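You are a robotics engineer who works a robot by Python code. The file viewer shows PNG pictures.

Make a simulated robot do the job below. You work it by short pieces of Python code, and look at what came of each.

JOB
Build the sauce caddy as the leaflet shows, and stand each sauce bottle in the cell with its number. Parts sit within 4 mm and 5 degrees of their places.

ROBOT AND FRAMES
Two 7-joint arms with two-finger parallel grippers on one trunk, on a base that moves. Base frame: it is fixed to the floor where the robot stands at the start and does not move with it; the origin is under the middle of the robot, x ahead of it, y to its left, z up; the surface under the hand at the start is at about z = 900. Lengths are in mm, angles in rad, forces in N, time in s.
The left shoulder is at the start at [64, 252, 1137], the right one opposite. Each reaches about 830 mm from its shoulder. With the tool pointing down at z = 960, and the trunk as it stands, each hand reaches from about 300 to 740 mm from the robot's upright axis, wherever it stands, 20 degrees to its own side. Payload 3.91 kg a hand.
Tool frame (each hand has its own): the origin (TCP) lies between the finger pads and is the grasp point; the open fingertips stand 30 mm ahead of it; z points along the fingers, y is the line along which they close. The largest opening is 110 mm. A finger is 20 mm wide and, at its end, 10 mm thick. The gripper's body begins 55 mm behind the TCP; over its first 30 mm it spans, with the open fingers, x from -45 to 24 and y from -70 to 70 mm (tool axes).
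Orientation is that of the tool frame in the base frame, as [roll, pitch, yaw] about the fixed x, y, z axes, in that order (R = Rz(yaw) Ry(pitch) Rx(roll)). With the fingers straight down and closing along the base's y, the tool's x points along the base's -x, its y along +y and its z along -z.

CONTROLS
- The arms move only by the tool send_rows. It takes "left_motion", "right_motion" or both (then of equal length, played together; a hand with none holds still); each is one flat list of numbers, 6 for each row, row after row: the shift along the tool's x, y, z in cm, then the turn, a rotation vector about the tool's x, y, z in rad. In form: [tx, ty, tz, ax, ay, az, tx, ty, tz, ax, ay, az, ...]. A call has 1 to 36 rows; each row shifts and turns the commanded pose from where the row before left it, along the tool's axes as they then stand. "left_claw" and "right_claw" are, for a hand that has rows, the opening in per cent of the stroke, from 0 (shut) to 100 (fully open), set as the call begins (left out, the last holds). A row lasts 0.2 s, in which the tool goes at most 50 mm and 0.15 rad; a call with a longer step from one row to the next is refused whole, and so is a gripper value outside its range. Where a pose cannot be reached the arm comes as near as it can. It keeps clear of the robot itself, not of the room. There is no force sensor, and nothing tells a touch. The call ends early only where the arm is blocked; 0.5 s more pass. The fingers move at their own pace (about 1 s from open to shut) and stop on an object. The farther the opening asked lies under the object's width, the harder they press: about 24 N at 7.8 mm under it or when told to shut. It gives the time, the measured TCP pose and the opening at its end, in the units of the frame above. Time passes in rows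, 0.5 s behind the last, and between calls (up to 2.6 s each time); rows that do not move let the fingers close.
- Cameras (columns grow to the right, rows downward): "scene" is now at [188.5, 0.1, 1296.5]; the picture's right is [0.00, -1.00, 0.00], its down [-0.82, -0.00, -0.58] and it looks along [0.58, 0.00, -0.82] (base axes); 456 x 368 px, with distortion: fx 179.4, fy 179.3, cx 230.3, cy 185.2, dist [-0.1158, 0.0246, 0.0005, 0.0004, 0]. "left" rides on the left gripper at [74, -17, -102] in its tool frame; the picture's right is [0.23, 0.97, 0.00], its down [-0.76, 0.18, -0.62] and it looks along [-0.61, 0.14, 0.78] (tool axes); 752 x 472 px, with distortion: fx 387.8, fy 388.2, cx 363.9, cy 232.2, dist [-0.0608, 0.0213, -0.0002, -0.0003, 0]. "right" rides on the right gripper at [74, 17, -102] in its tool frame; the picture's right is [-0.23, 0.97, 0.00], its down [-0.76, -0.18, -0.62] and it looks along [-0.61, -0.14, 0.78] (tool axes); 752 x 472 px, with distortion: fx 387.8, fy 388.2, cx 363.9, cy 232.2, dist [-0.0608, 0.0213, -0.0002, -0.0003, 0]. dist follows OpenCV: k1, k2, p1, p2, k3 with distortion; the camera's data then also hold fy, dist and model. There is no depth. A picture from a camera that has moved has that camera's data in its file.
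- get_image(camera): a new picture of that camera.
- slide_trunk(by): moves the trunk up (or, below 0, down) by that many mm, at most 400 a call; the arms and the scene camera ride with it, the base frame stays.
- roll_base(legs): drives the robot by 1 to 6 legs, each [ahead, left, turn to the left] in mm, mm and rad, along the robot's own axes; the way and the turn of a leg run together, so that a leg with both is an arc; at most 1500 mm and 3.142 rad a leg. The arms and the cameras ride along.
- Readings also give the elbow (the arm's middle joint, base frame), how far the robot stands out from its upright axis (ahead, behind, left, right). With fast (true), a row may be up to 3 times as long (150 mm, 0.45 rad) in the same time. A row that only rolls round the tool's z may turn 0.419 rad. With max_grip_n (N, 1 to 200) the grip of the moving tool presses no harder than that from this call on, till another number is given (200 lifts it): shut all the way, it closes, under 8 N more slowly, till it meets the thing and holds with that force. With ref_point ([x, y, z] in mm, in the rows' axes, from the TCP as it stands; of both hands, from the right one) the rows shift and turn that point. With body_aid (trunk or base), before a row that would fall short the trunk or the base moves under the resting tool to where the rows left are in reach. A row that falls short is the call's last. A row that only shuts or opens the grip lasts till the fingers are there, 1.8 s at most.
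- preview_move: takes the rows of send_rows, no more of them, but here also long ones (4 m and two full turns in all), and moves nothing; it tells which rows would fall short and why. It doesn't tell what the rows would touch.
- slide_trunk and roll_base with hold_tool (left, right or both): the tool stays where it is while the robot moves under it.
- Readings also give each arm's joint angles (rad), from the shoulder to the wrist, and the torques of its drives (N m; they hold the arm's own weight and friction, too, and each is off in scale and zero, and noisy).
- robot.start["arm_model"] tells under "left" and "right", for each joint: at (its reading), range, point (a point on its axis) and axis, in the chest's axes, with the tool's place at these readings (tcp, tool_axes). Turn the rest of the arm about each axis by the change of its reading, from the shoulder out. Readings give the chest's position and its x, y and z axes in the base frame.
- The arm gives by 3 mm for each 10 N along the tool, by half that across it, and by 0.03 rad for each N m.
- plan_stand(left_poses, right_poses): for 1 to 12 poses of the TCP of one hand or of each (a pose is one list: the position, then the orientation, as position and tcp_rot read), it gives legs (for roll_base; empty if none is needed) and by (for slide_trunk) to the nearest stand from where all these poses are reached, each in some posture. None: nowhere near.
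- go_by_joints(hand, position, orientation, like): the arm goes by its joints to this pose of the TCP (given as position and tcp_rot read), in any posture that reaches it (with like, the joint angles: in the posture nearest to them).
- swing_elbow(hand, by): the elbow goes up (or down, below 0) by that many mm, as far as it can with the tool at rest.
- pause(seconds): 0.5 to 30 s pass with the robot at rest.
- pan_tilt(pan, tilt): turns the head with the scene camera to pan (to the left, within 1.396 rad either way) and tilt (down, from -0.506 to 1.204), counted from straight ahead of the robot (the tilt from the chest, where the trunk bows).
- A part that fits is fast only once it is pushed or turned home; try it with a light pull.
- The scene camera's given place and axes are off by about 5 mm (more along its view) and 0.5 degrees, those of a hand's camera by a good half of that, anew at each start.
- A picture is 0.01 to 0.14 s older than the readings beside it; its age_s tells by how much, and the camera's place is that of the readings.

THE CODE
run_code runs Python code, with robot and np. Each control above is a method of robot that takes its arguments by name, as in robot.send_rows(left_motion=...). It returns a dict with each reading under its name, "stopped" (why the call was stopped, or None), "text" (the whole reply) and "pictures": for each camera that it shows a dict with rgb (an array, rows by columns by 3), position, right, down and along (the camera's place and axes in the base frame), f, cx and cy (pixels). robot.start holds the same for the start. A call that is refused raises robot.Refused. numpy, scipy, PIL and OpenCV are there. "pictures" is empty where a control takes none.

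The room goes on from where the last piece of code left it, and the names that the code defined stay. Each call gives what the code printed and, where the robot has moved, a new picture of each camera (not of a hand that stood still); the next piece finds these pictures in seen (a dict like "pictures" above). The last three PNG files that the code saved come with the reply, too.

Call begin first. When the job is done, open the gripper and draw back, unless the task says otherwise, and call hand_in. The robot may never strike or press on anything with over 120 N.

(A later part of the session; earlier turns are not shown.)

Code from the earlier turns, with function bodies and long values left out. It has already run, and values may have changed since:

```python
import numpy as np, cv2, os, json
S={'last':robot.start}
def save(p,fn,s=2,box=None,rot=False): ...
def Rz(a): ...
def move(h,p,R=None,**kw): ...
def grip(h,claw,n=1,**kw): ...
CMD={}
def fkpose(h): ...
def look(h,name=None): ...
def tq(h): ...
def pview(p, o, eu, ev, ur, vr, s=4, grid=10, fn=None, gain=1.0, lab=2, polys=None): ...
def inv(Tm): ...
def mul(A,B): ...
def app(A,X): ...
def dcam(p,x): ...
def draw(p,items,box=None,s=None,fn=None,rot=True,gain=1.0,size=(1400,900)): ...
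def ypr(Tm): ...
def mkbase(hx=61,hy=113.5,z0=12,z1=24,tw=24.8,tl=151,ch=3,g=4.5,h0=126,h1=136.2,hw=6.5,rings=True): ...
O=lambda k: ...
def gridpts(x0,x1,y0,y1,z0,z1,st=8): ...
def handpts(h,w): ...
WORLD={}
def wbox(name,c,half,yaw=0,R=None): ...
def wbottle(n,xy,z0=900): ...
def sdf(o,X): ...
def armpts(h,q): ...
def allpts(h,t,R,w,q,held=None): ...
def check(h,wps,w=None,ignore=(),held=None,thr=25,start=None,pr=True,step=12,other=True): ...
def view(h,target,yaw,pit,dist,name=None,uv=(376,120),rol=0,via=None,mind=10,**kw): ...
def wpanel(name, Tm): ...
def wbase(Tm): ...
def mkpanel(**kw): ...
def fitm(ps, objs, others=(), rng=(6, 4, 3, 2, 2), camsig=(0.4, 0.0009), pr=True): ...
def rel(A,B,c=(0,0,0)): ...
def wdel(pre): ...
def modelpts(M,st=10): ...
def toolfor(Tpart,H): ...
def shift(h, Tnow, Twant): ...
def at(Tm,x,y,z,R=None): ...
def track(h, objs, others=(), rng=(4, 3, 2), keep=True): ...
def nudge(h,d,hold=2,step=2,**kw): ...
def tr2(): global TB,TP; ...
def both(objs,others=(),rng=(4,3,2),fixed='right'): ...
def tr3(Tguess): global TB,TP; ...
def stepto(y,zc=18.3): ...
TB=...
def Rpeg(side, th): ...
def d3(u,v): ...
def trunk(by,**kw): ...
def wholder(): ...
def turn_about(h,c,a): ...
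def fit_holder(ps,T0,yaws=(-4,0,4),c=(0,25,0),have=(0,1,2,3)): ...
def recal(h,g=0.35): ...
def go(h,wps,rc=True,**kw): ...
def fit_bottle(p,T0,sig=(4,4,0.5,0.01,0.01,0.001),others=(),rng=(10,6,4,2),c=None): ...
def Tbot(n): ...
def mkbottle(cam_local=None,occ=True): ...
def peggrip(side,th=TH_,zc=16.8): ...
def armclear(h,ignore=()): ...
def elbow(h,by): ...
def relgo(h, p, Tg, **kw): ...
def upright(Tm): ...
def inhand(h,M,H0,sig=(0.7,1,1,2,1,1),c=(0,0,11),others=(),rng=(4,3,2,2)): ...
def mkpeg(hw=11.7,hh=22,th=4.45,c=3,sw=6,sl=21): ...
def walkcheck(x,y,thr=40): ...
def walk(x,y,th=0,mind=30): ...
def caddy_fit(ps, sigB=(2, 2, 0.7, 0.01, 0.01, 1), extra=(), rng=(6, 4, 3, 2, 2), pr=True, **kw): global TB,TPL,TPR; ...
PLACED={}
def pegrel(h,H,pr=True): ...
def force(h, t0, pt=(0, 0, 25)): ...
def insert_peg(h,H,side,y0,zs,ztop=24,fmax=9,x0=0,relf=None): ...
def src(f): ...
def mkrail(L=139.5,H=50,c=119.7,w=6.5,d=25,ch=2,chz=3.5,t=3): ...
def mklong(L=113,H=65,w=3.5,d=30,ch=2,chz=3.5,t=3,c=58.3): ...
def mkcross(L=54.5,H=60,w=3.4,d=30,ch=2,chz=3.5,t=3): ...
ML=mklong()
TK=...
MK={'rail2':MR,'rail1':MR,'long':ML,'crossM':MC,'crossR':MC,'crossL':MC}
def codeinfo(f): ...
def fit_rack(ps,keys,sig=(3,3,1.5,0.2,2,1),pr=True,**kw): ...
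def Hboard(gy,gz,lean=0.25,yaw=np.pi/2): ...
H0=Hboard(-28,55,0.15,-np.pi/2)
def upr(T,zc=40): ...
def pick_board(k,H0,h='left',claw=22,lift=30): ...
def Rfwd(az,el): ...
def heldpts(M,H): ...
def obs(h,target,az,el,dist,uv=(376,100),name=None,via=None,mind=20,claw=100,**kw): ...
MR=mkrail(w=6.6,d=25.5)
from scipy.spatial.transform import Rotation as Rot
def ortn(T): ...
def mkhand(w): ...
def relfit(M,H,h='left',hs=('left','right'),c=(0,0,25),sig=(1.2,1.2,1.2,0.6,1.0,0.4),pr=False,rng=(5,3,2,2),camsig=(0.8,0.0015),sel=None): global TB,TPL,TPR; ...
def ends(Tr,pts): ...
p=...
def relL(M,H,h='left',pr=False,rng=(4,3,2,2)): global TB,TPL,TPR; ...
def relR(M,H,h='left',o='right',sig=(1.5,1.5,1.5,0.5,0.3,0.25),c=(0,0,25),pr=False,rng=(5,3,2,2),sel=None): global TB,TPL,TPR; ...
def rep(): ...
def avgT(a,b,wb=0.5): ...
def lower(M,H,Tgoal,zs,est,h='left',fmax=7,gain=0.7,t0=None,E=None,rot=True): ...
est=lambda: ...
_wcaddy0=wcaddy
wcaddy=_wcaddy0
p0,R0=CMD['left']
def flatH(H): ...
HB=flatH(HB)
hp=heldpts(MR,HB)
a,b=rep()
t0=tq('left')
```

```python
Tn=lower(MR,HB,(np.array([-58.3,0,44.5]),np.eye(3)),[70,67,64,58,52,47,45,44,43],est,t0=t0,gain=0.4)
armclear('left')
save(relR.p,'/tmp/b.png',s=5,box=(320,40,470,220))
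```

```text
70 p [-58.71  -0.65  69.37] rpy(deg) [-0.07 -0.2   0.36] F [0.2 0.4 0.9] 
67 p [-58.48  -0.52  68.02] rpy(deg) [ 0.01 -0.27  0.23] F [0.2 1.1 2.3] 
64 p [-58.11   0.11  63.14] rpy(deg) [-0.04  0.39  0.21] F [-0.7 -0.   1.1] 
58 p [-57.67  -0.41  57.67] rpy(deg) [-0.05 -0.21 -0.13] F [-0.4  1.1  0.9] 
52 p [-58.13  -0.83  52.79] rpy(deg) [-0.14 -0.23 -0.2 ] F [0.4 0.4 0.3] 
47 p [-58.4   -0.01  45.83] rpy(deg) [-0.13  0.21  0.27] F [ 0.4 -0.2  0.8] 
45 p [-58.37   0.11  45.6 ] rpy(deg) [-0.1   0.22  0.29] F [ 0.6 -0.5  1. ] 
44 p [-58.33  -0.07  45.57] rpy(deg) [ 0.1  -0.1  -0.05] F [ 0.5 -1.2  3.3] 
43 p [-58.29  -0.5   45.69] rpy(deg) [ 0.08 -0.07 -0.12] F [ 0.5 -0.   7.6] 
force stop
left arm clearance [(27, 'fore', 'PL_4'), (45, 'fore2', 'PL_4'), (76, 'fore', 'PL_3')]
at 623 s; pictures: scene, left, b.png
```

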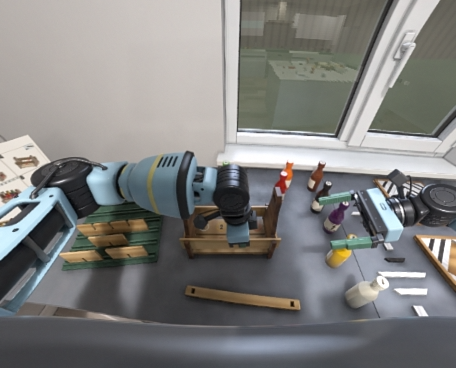

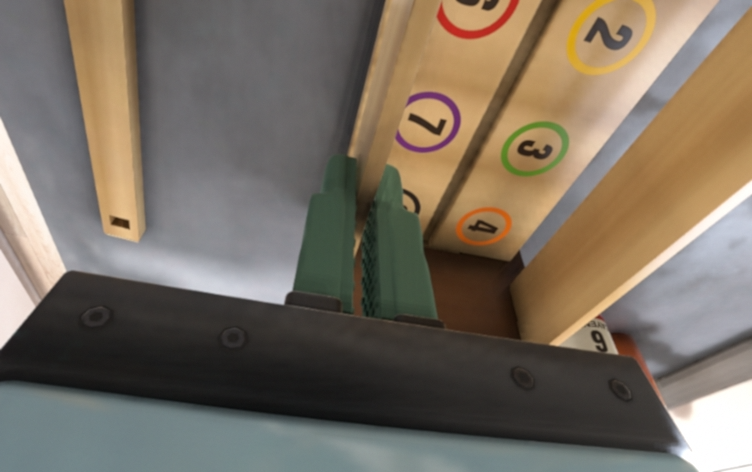

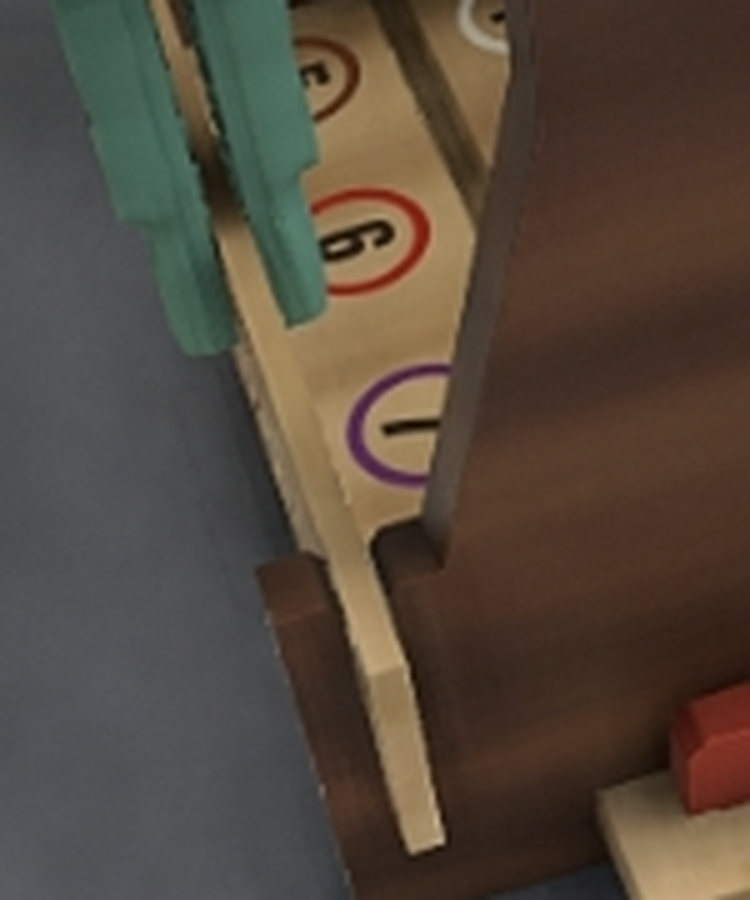

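```python
nudge('left',[0,0,2.0])
grip('left',22,2)
p0,R0=CMD['left']
go('left',[(p0+[0,0,50],R0),(p0+[0,0,130],R0)],mind=3,step=12,quiet=True)
pv=look('right'); pl=look('left')
r=caddy_fit([pv,pl],extra=[dict(M=MR,T=at(TB,-58.3,0,45),sig=(1,1,2,0.5,1,0.3),c=(0,0,25))],camsig=(1,0.002))
print(ypr(mul(inv(TB),r[0])))
PLACED['railN']=(MR,(np.array([-58.3,0,44.5]),np.eye(3))); wcaddy()
draw(fitm.ps[0],[(caddy_fit.M,TB),(MR,r[0])],box=(300,0,580,240),s=4,fn='/tmp/a.png',rot=False)
print([k for k in WORLD])
```

```text
left w 24.1
 obj 0 [(0, 305, 0.21), (1, 592, 0.2)] d [ 0.09  0.65 -0.45  0.   -0.    0.11] sd [0.59 0.68 0.5  0.01 0.01 0.14]
 obj 1 [(0, 98, 0.14), (1, 203, 0.28)] d [-0.49  0.11  0.22 -0.1   1.89  0.21] sd [0.58 0.86 1.39 0.47 0.31 0.16]
 cams [[0.2, -0.4, 0.8], [0.3, 0.1, 0.1]]
p [-59.35  -0.49  45.68] rpy(deg) [-0.06  1.08  0.06]
['table', 'wall', 'sill', 'bot8', 'bot6', 'bot4', 'bot5', 'bot7', 'bot2', 'bot1', 'long', 'crossM', 'crossR', 'crossL', 'rack', 'handle', 'leaflet', 'base_p', 'base_t', 'bot3', 'holder', 'peg2', 'peg3', 'in_pegBR', 'in_pegBL', 'in_railF', 'PL_0', 'PL_1', 'PL_2', 'PL_3', 'PL_4', 'PR_0', 'PR_1', 'PR_2', 'PR_3', 'PR_4', 'in_railN']
at 628 s; pictures: scene, left, a.png
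```

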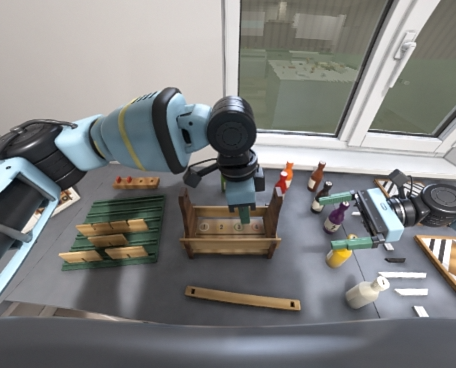

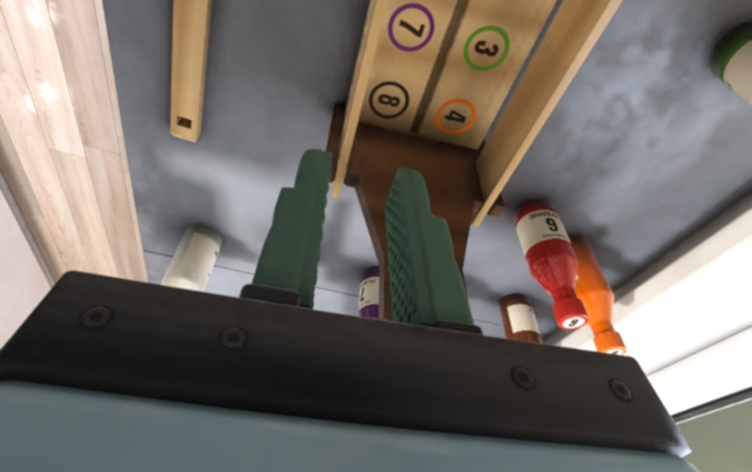

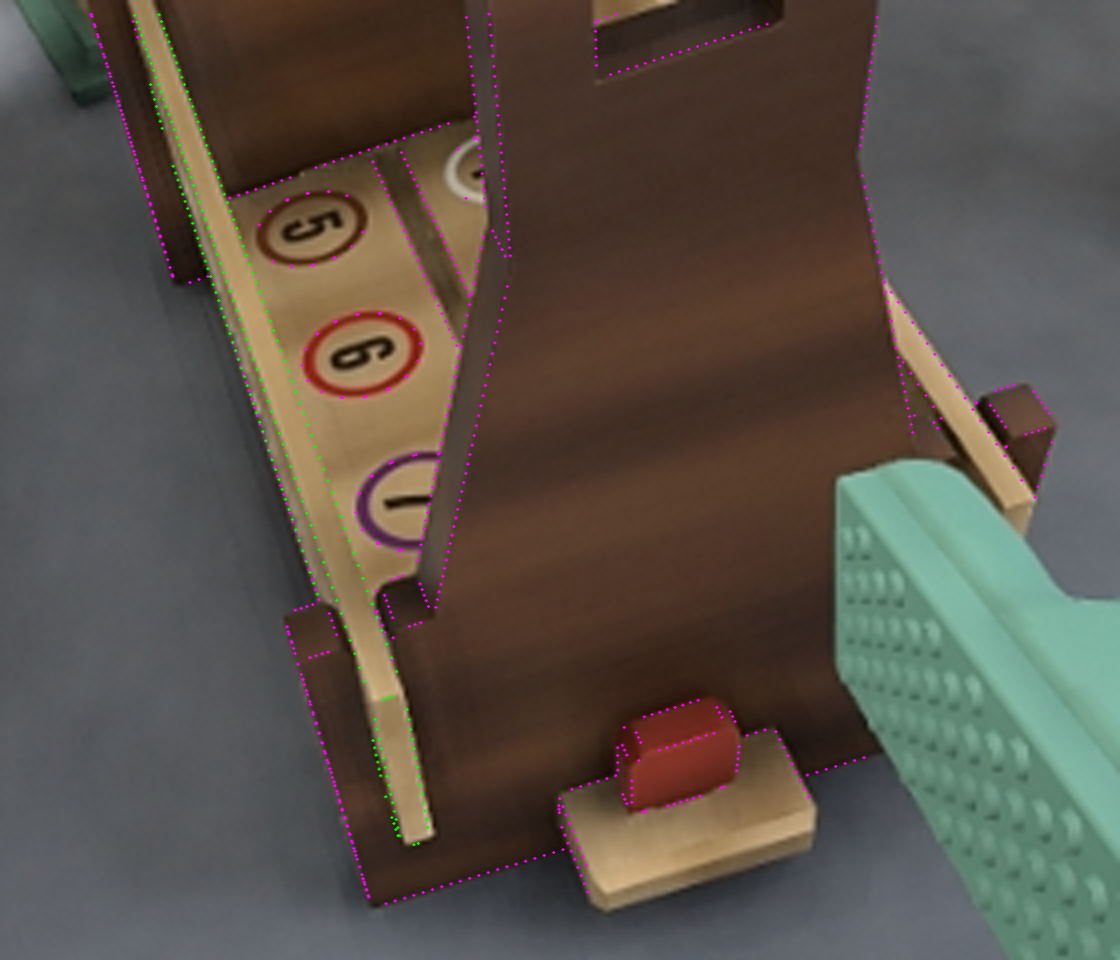

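```python
H0=Hboard(-29,77,0.1,-np.pi/2)
Tp=toolfor(upr(TK['long']),H0)
p0,R0=CMD['left']
go('left',[(p0+[0,0,45],R0),(np.array([440,330,1175.]),Tp[1]),(Tp[0]+[0,0,70],Tp[1])],mind=12)
pd_=look('left','rkF')
fit_rack([pd_],['long','crossM','crossR'],sig=(1.5,1.5,0.5,0.1,1,0.3))
draw(fitm.ps[0],[(MK[k],TK[k]) for k in TK if k[:4]!='rail'],box=(100,0,500,330),s=3,fn='/tmp/b.png',rot=False)
```

```text
near left ('finger', 'PL_4') (21.5, [408.0, 156.0, 1174.0])
left at [ 451.   405.9 1055.8] err [0.7 0.7 1.1] aerr(deg) [-0.1  0.2 -0.1] w 24.1 elb [189.0, 593.0, 1234.2]
 obj 0 [(0, 86, 0.28)] d [-0.15 -0.63  0.06  0.   -0.04  0.04] sd [0.63 0.53 0.47 0.1  0.81 0.19]
 obj 1 [(0, 66, 0.18)] d [ 0.02 -0.73  0.11 -0.   -0.08 -0.03] sd [0.59 0.67 0.49 0.1  0.75 0.25]
 obj 2 [(0, 97, 0.14)] d [-0.21 -1.61  0.02  0.    0.08 -0.07] sd [0.58 0.54 0.46 0.1  0.7  0.21]
 cams [[-0.0, 0.2, -0.1]]
long p [446.04 433.31 907.71] rpy(deg) [0.02 0.02 8.26]
crossM p [399.14 426.29 907.19] rpy(deg) [0.   0.01 8.31]
crossR p [362.67 349.21 906.69] rpy(deg) [ 0.   -0.15  8.16]
at 632 s; pictures: scene, left, b.png
```

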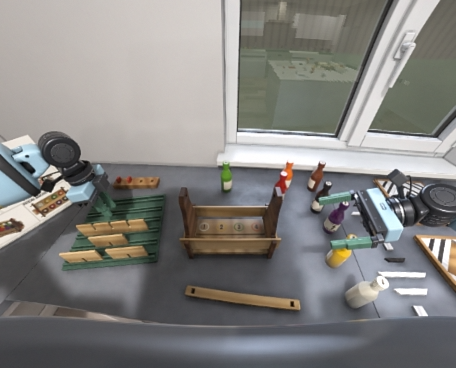

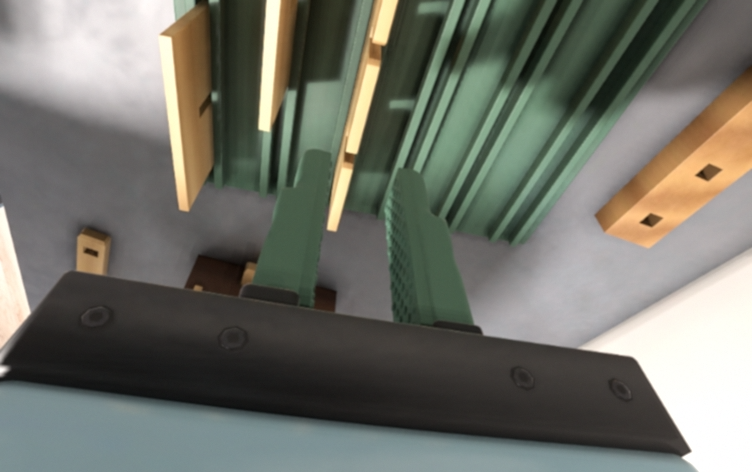

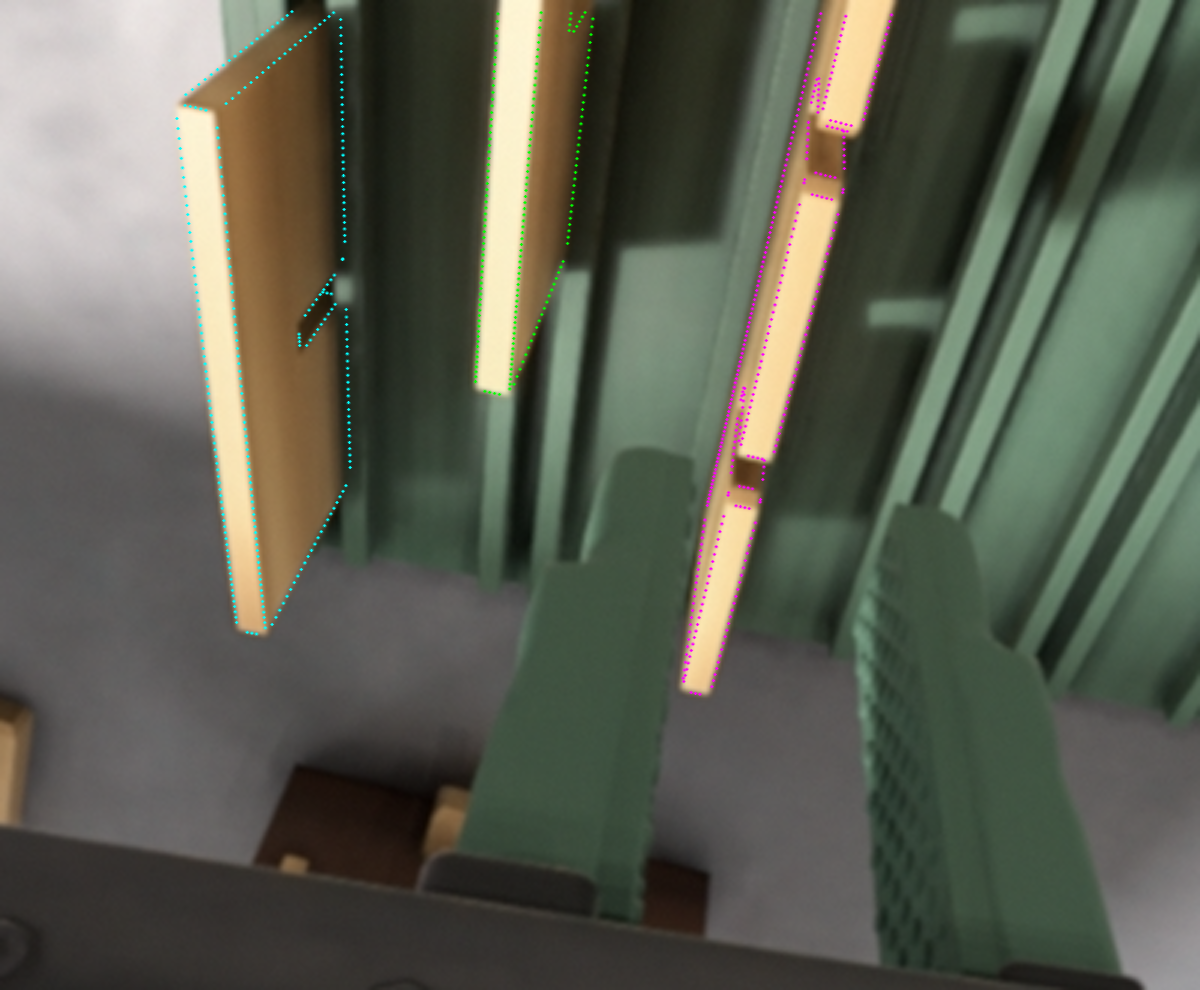

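```python
HB=flatH(ortn(pick_board('long',H0))); print(ypr(HB),ypr(H0))
hp=heldpts(ML,HB)
p0,R0=CMD['left']
Tshow=(np.array([590,200,1125.]),Rz(np.radians(55)))
go('left',[(p0+[0,0,150],R0),toolfor((np.array([530,350,1135.]),Rz(0.4)),HB),toolfor(Tshow,HB)],held=hp,mind=15)
pr_=obs('right',Tshow[0]+[0,0,32],58,12,280,(376,80),'longface',via=[((400,-150,1230),Rfwd(np.radians(70),np.radians(18)))])
Tw=mul(fkpose('left'),HB)
draw(pr_,[(ML,Tw)],box=(150,0,620,200),s=3,fn='/tmp/a.png',rot=False)
print(S['last']['right_joint angles'])
```

```text
near left ('finger', 'crossM') (17.3, [450.0, 405.0, 985.0])
left at [450.8 405.7 983.6] err [ 0.6  1.1 -1.1] aerr(deg) [-0.1  0.2 -0.1] w 24.1 elb [191.3, 592.1, 1216.4]
pos err [-1.57  0.73 -1.67]
left w 5.1
F after grip [ 0.7  0.2 -0.1]
3 F [-0.3  0.1 -0.1]
5 F [-0.3  0.1 -0.5]
22 F [-0.6  0.1  0.2]
p [35.57  0.   72.13] rpy(deg) [-174.08    0.     90.  ] p [36.54  0.   73.72] rpy(deg) [-174.27    0.     90.  ]
left at [ 613.   183.7 1200.7] err [ 0.1 -0.3  0.3] aerr(deg) [ 0.  -0.3  0. ] w 5.1 elb [350.7, 366.8, 1309.9]
right at [ 497.5   64.7 1201.4] err [-0.1 -2.5 -0.4] aerr(deg) [-0.2  0.2  0. ] w 109.8 elb [295.0, -336.2, 1397.9]
[2.349, 0.471, -2.285, 2.037, 2.557, 0.426, 2.595]
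at 647 s; pictures: scene, right, left, a.png
```

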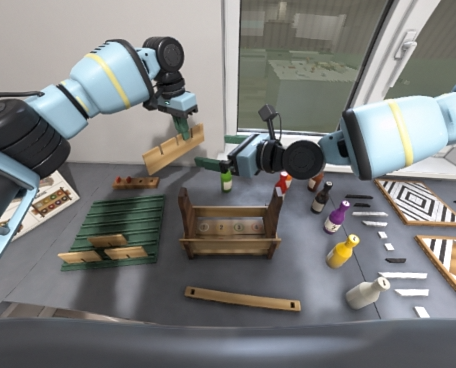

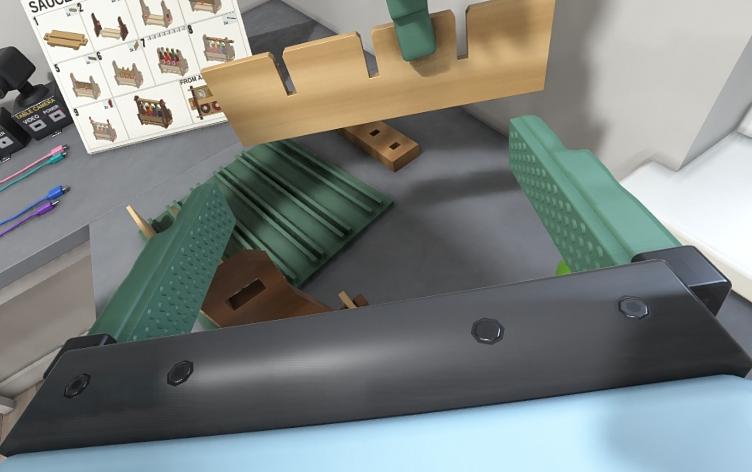

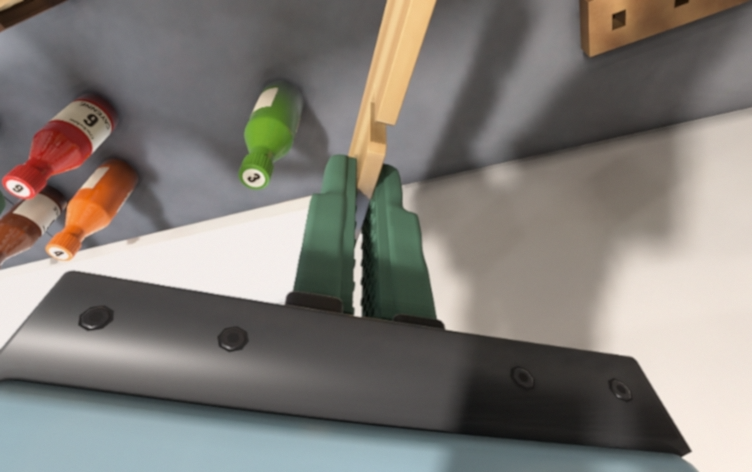

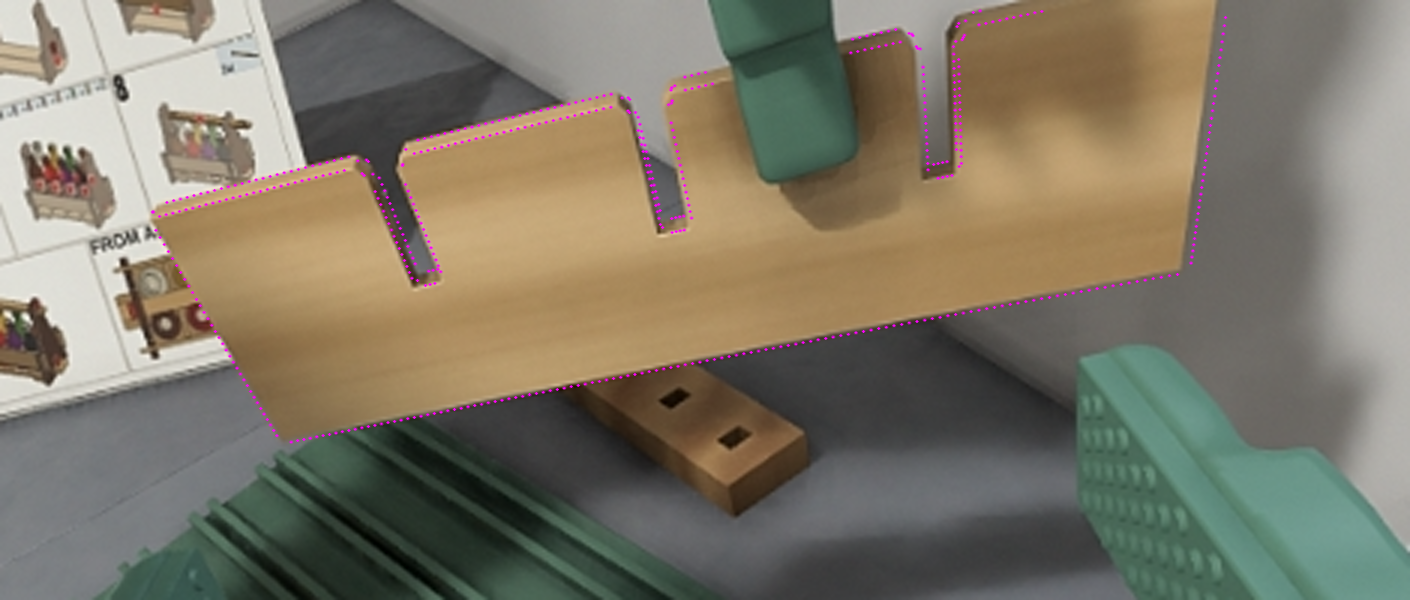

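```python
Ts=fitm([pr_],[dict(M=ML,T=Tw,sig=(1,2,2,1,0.4,0.3),c=(0,0,50))],camsig=(0.3,0.0005))
print(rel(Ts[0],Tw))
Tf=Ts[0]; pf=fitm.ps[0]
o=app(Tf,np.array([[-3,0,0.]]))[0]
pview(pf,o,-Tf[1][:,1],Tf[1][:,2],(-5,122),(-6,72),s=10,grid=5,fn='/tmp/a.png')
pview(pf,o,-Tf[1][:,1],Tf[1][:,2],(-122,5),(-6,72),s=10,grid=5,fn='/tmp/b.png')
H2=inhand('left',ML,HB,sig=(0.3,2,1,0.5,0.2,0.15),c=(0,0,60))
p=look('left'); draw(p,[(ML,mul(p['tool'],H2))],box=(320,0,480,220),s=5,fn='/tmp/c.png',rot=False)
```

```text
obj 0 [(0, 219, 0.15)] d [ 2.08  1.24 -0.94 -0.18 -0.25  0.06] sd [0.36 0.34 0.34 0.16 0.29 0.22]
 cams [[-0.1, -0.2, 0.0]]
pt [-2.21 -1.15  0.94] rot(deg) [ 0.11  0.15 -0.03]
inhand n 131 0.16 vs guess pt [-0.07  0.14 59.43] rot(deg) [0.01 0.01 0.  ]
Traceback (most recent call last):
  File "code143", line 8, in <module>
    p=look('left'); draw(p,[(ML,mul(p['tool'],H2))],box=(320,0,480,220),s=5,fn='/tmp/c.png',rot=False)
                                ~~~^^^^^^^^^^^^^^
  File "code55", line 51, in mul
    def mul(A,B): return (A[0]+A[1]@B[0],A[1]@B[1])
                               ~~~~^~~~~
ValueError: setting an array element with a sequence. The requested array has an inhomogeneous shape after 2 dimensions. The detected shape was (2, 3) + inhomogeneous part.
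at 647 s; pictures: a.png, b.png
```

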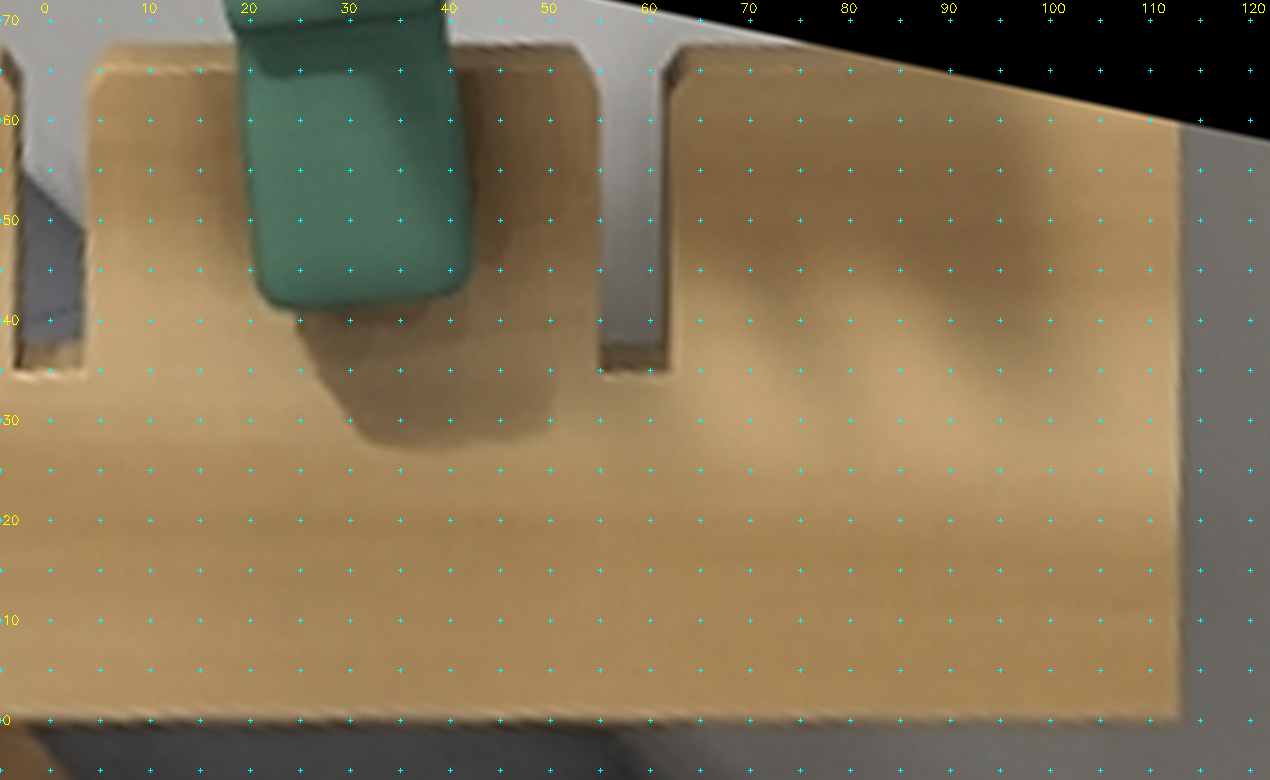

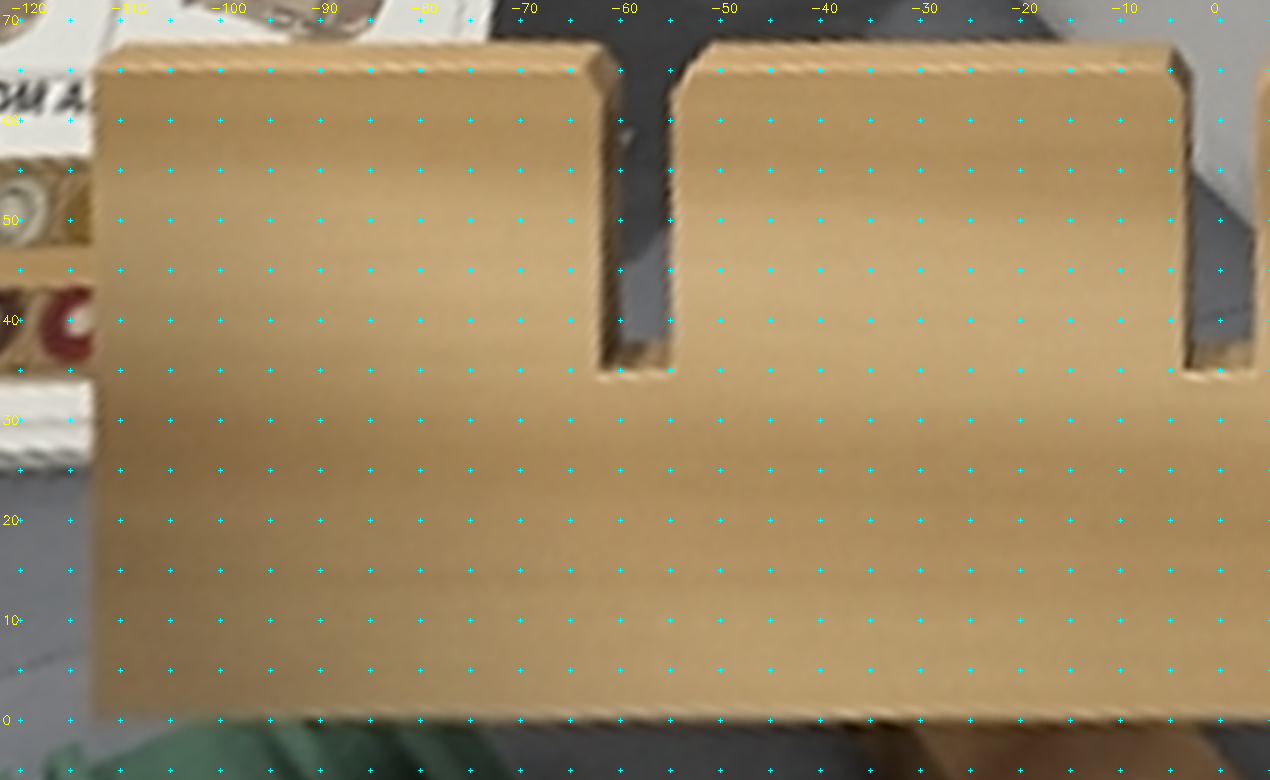

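```python
ML=mklong(L=112.8,d=30.3,ch=1.5,chz=2.5); MK['long']=ML
HB=flatH(ortn(H2[0])); hp=heldpts(ML,HB)
po=obs('right',at(TB,0,0,50)[0],50,35,350,(376,120),via=[((400,-120,1230),Rfwd(np.radians(60),np.radians(25)))])
print(S['last']['right_joint angles'])
Y=lambda d:Rz(np.radians(d))
go('left',[toolfor(at(TB,70,60,232,Y(35)),HB),toolfor(at(TB,0,0,232,Y(25)),HB),toolfor(at(TB,0,0,110,Y(22)),HB)],held=hp,mind=6)
a=relL(ML,HB); print(ypr(a)); armclear('left')
```

```text
near right ('finger', 'PR_4') (5.2, [345.0, -68.0, 1127.0])
Traceback (most recent call last):
  File "code144", line 3, in <module>
    po=obs('right',at(TB,0,0,50)[0],50,35,350,(376,120),via=[((400,-120,1230),Rfwd(np.radians(60),np.radians(25)))])
  File "code127", line 3, in obs
    go(h,(via or [])+[(t,R)],mind=mind,claw=claw,hold=1,**kw)
    ~~^^^^^^^^^^^^^^^^^^^^^^^^^^^^^^^^^^^^^^^^^^^^^^^^^^^^^^^
  File "code89", line 7, in go
    r=_go(h,wps,**kw)
  File "code58", line 61, in go
    if d<mind: raise RuntimeError('too near: %s'%d)
               ^^^^^^^^^^^^^^^^^^^^^^^^^^^^^^^^^^^^
RuntimeError: too near: 5.2
at 647 s; pictures: none, as the robot has not moved
```

```python
po=obs('right',at(TB,0,10,50)[0],58,27,420,(376,120),via=[((400,-120,1230),Rfwd(np.radians(60),np.radians(22)))])
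print(S['last']['right_joint angles'])
Y=lambda d:Rz(np.radians(d))
go('left',[toolfor(at(TB,70,60,232,Y(35)),HB),toolfor(at(TB,0,0,232,Y(25)),HB),toolfor(at(TB,0,0,110,Y(22)),HB)],held=hp,mind=6)
a=relL(ML,HB); print(ypr(a)); armclear('left')
```

```text
right hand would fall short: row 7, 8 (row 7: joint 3, 7 at its end (1 is at the shoulder); short by 33.0 mm and 0.035 rad; the last pose is in reach with the trunk moved by -200.0 mm; with body_aid the robot looks for a place from which the rows are in reach)
Traceback (most recent call last):
  File "code145", line 1, in <module>
    po=obs('right',at(TB,0,10,50)[0],58,27,420,(376,120),via=[((400,-120,1230),Rfwd(np.radians(60),np.radians(22)))])
  File "code127", line 3, in obs
    go(h,(via or [])+[(t,R)],mind=mind,claw=claw,hold=1,**kw)
    ~~^^^^^^^^^^^^^^^^^^^^^^^^^^^^^^^^^^^^^^^^^^^^^^^^^^^^^^^
  File "code89", line 7, in go
    r=_go(h,wps,**kw)
  File "code58", line 62, in go
    if not prev(h,W,False): prev(h,W);raise RuntimeError('not in reach')
                                      ^^^^^^^^^^^^^^^^^^^^^^^^^^^^^^^^^^
RuntimeError: not in reach
at 647 s; pictures: scene
```

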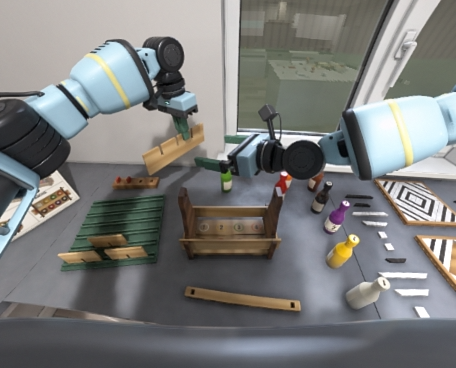

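```python
po=obs('right',at(TB,0,0,60)[0],74,24,400,(376,120),via=[((430,-130,1220),Rfwd(np.radians(70),np.radians(18)))])
print(S['last']['right_joint angles'])
Y=lambda d:Rz(np.radians(d))
go('left',[toolfor(at(TB,70,60,232,Y(35)),HB),toolfor(at(TB,0,0,232,Y(25)),HB),toolfor(at(TB,0,0,110,Y(22)),HB)],held=hp,mind=6)
a=relL(ML,HB); print(ypr(a)); armclear('left')
```

```text
right at [ 384.2 -160.7 1141.3] err [ 0.   0.  -0.8] aerr(deg) [ 0.3 -0.   0. ] w 109.8 elb [104.2, -527.8, 1246.5]
[1.859, 1.424, -1.768, 2.241, 2.431, -0.567, 2.105]
  near left ('held', 'PL_2') (7.8, [450.0, 19.0, 1086.0])
  near left ('held', 'PR_2') (7.8, [450.0, 19.0, 1086.0])
  near left ('held', 'PL_1') (7.8, [450.0, 19.0, 1086.0])
  near left ('held', 'PR_1') (7.8, [450.0, 19.0, 1086.0])
  near left ('held', 'PL_4') (10.0, [518.0, 75.0, 1207.0])
  near left ('held', 'PR_3') (10.6, [450.0, 19.0, 1086.0])
left at [ 448.2   20.7 1085. ] err [-2.   1.3 -0.7] aerr(deg) [-0.   0.3  0.2] w 5.1 elb [363.0, 334.2, 1256.9]
p [ -2.28   0.58 109.77] rpy(deg) [ 0.16  0.26 22.04]
left arm clearance [(84, 'fore', 'PL_4'), (90, 'fore2', 'PL_4'), (139, 'fore', 'PL_3')]
at 653 s; pictures: scene, right, left
```

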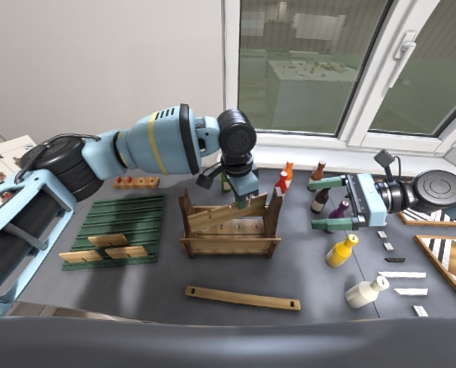

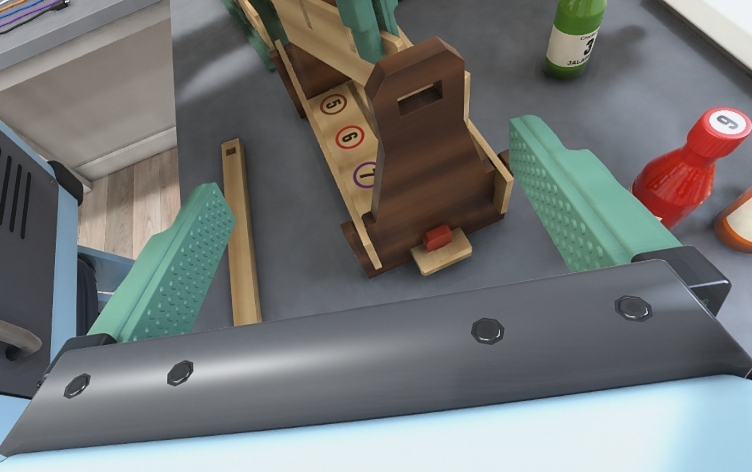

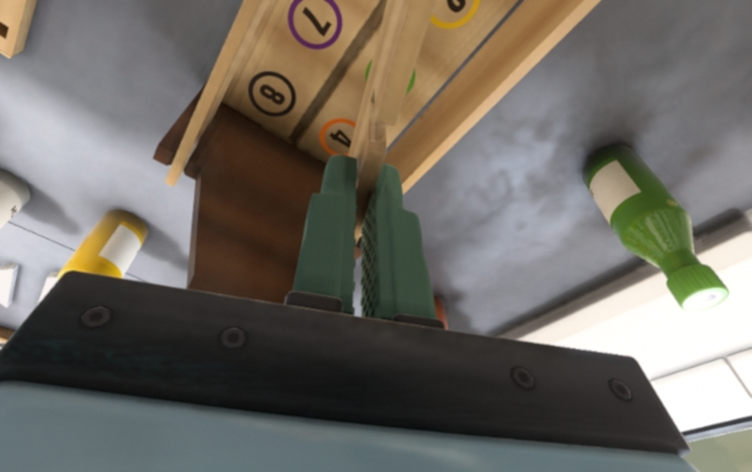

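```python
elbow('left',35)
go('left',[toolfor(at(TB,0,0,95,Y(19)),HB),toolfor(at(TB,0,0,60,Y(17)),HB)],held=hp,mind=3,step=10,quiet=True)
armclear('left'); print(S['last']['left_elbow'])
estL=lambda: relL(ML,HB)
t0=tq('left')
Tn=lower(ML,HB,(np.array([0,0,19.]),Y(16)),[45,33],estL,t0=t0,gain=0.9)
armclear('left')
b=relR(ML,HB,c=(0,0,40)); print('R',ypr(b))
draw(relL.p,[(caddy_fit.M,TB),(ML,relL.T)],box=(180,0,560,300),s=3.3,fn='/tmp/a.png',rot=False)
draw(relR.p,[(caddy_fit.M,relR.TB),(ML,relR.T)],box=(250,0,520,280),s=3.5,fn='/tmp/b.png',rot=False)
```

```text
[358.2, 332.1, 1295.3] [1.906, 0.195, -1.676, 1.595, 1.703, -1.393, 0.208]
  near left ('held', 'PR_0') (4.7, [448.0, 18.0, 1036.0])
  near left ('held', 'PR_1') (4.7, [448.0, 18.0, 1036.0])
  near left ('held', 'PL_0') (4.8, [448.0, 18.0, 1036.0])
  near left ('held', 'PL_1') (4.8, [448.0, 18.0, 1036.0])
  near left ('held', 'PL_2') (4.8, [448.0, 18.0, 1036.0])
  near left ('held', 'PR_2') (4.8, [448.0, 18.0, 1036.0])
left arm clearance [(59, 'fore', 'PL_4'), (74, 'fore2', 'PL_4'), (114, 'fore', 'PL_3')]
[361.2, 329.7, 1267.6]
45 p [ 0.3  -1.4  44.55] rpy(deg) [-0.08 -0.02 15.91] F [-0.   0.3 -0.3] 
33 p [ 0.1   1.21 33.69] rpy(deg) [-0.11 -0.12 15.9 ] F [0.1 0.2 0.8] 
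left arm clearance [(37, 'fore', 'PL_4'), (55, 'fore2', 'PL_4'), (91, 'fore', 'PL_3')]
R p [ 0.79  0.31 33.79] rpy(deg) [-0.16 -0.11 15.86]
at 658 s; pictures: scene, left, a.png, b.png
```

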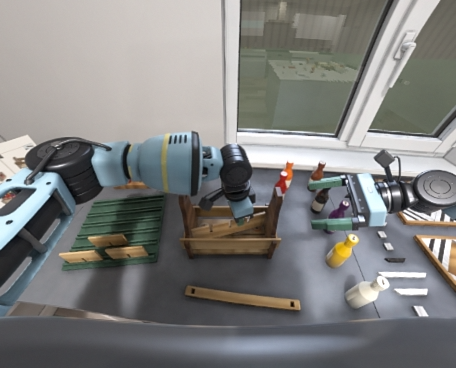

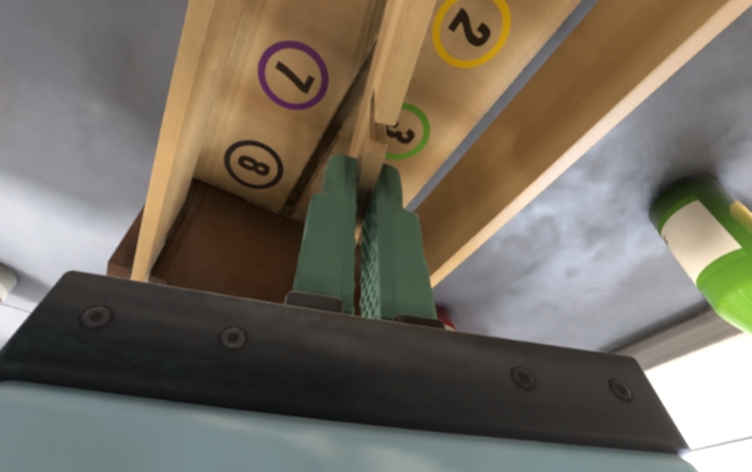

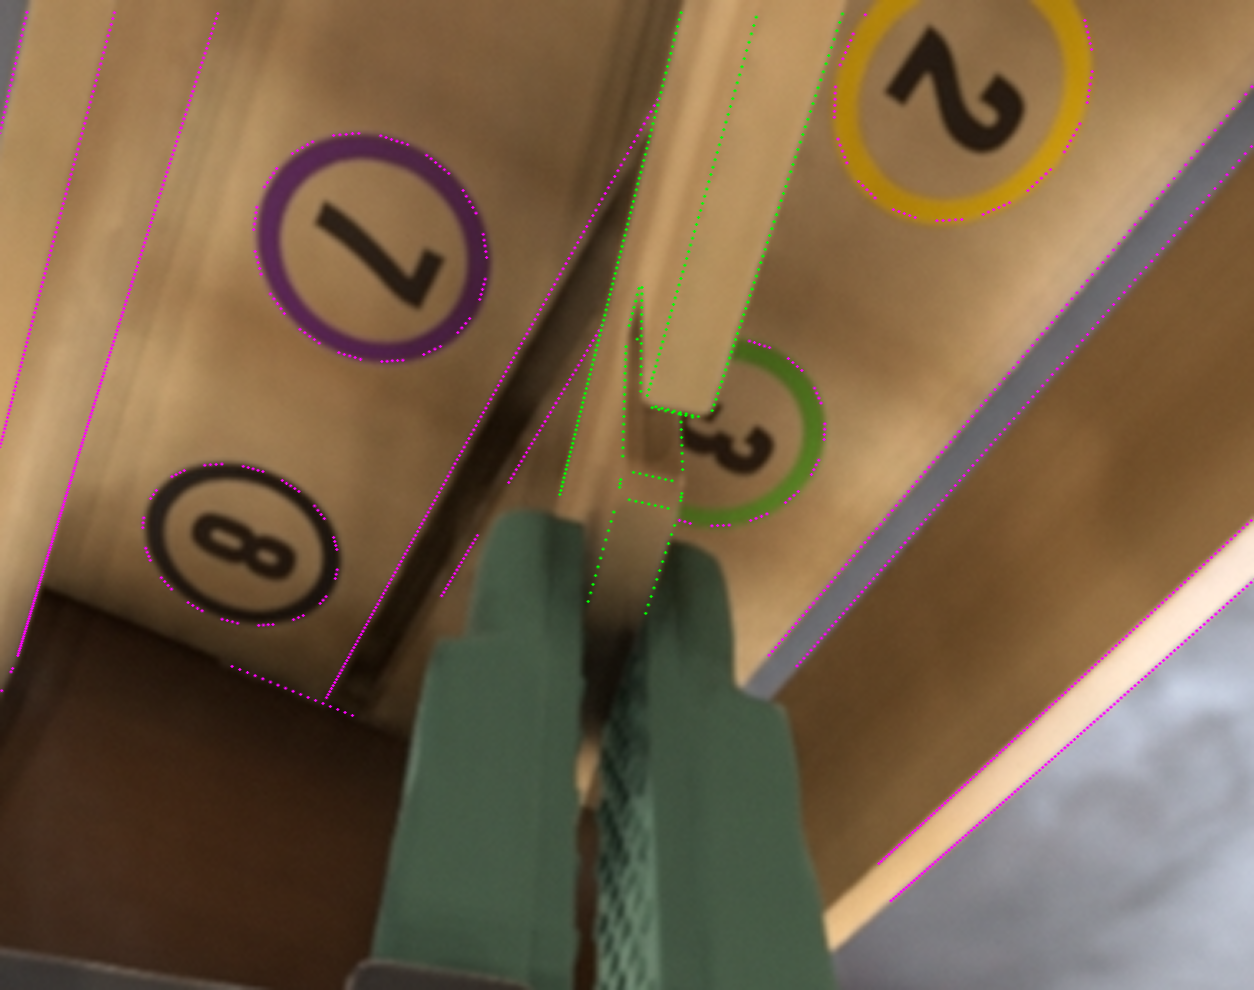

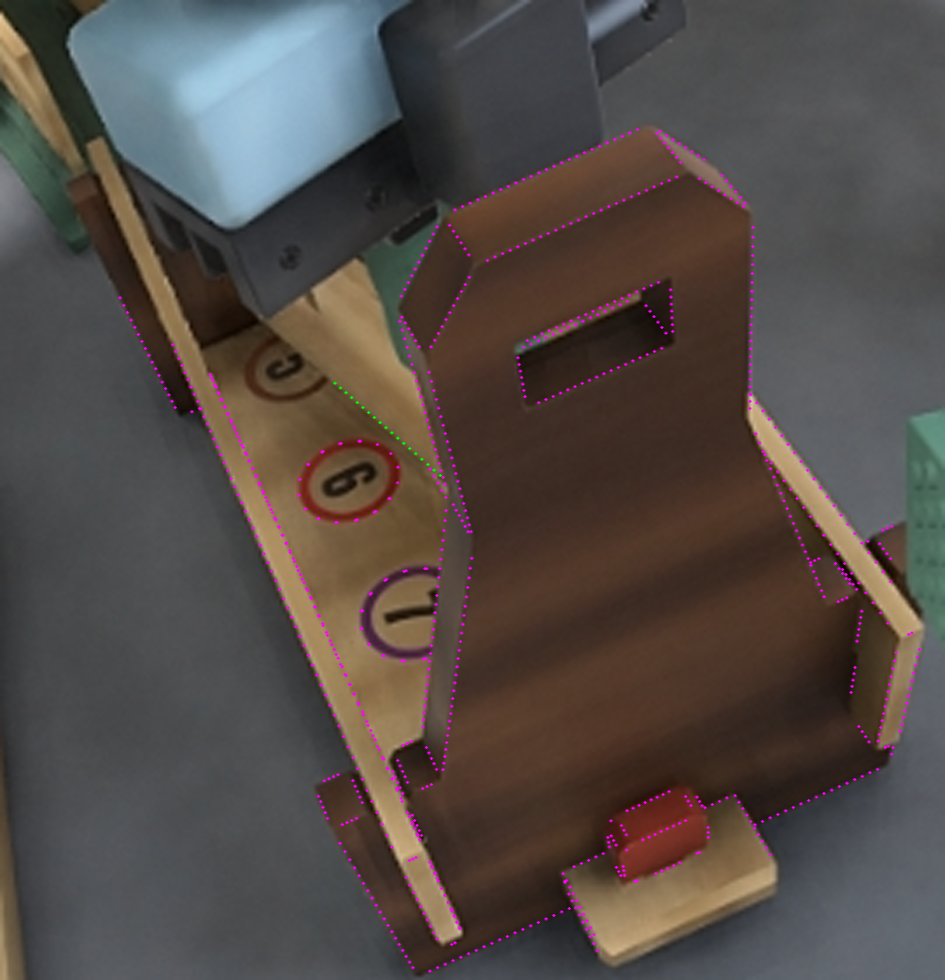

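```python
def lower2(goals,est,h='left',fmax=7,gain=0.6,t0=None):
    if t0 is None: t0=tq(h)
    Tn=est(); prevg=None
    for want in goals:
        # feed forward the change of the goal, feed back a part of the error
        ref=prevg if prevg is not None else want
        g=gain if prevg is not None else 1.0
        d=(want[0]-ref[0])+g*(ref[0]-Tn[0])
        rv=Rot.from_matrix(want[1]@ref[1].T).as_rotvec()+g*Rot.from_matrix(ref[1]@Tn[1].T).as_rotvec()
        pc,Rc=CMD[h]; ow=app(TB,Tn[0][None])[0]
        dR=Rot.from_rotvec(TB[1]@rv).as_matrix()
        move(h,ow+dR@(pc-ow)+TB[1]@d,dR@Rc,step=4,astep=0.03,hold=1,quiet=True)
        F=force(h,t0); Tn=est(); prevg=want
        print(ypr(Tn),'F',np.round(F,1),'TB',np.round(TB[0],1))
        if np.linalg.norm(F)>fmax: print('force stop'); break
    return Tn
G=lambda z,a=0,x=0,y=0:(np.array([x,y,z],float),Y(a))
Tn=lower2([G(32,12),G(31,9),G(30,6),G(29,3),G(28,0),G(27,0),G(25.5,0)],estL,t0=t0)
draw(relL.p,[(caddy_fit.M,TB),(ML,relL.T)],box=(180,0,560,300),s=3.3,fn='/tmp/a.png',rot=False)
```

```text
p [ 0.33  0.44 32.11] rpy(deg) [ 0.52  0.23 12.29] F [ 0.8 -0.2 -0.3] TB [439.8  45.5 899.9]
p [-0.46  0.53 31.19] rpy(deg) [0.02 0.06 9.08] F [0.2 0.3 0.6] TB [439.7  44.8 899.9]
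p [-0.99 -0.36 29.64] rpy(deg) [-0.1   0.01  5.94] F [0.1 0.2 0.7] TB [440.3  45.  900.3]
p [ 0.04 -0.25 29.15] rpy(deg) [-0.06  0.05  3.25] F [ 0.7  0.1 -0. ] TB [440.   45.2 900. ]
p [-0.24  0.32 27.59] rpy(deg) [-0.1   0.03 -0.2 ] F [0.2 0.3 0.3] TB [440.6  45.  899.8]
p [ 0.96  0.29 27.44] rpy(deg) [-0.09 -0.03 -0.14] F [0.8 0.2 0.2] TB [439.   44.6 900.1]
p [ 0.29  0.18 25.67] rpy(deg) [-0.17  0.07 -0.13] F [0.6 0.5 0.7] TB [440.   45.  900.4]
at 663 s; pictures: scene, left, a.png
```

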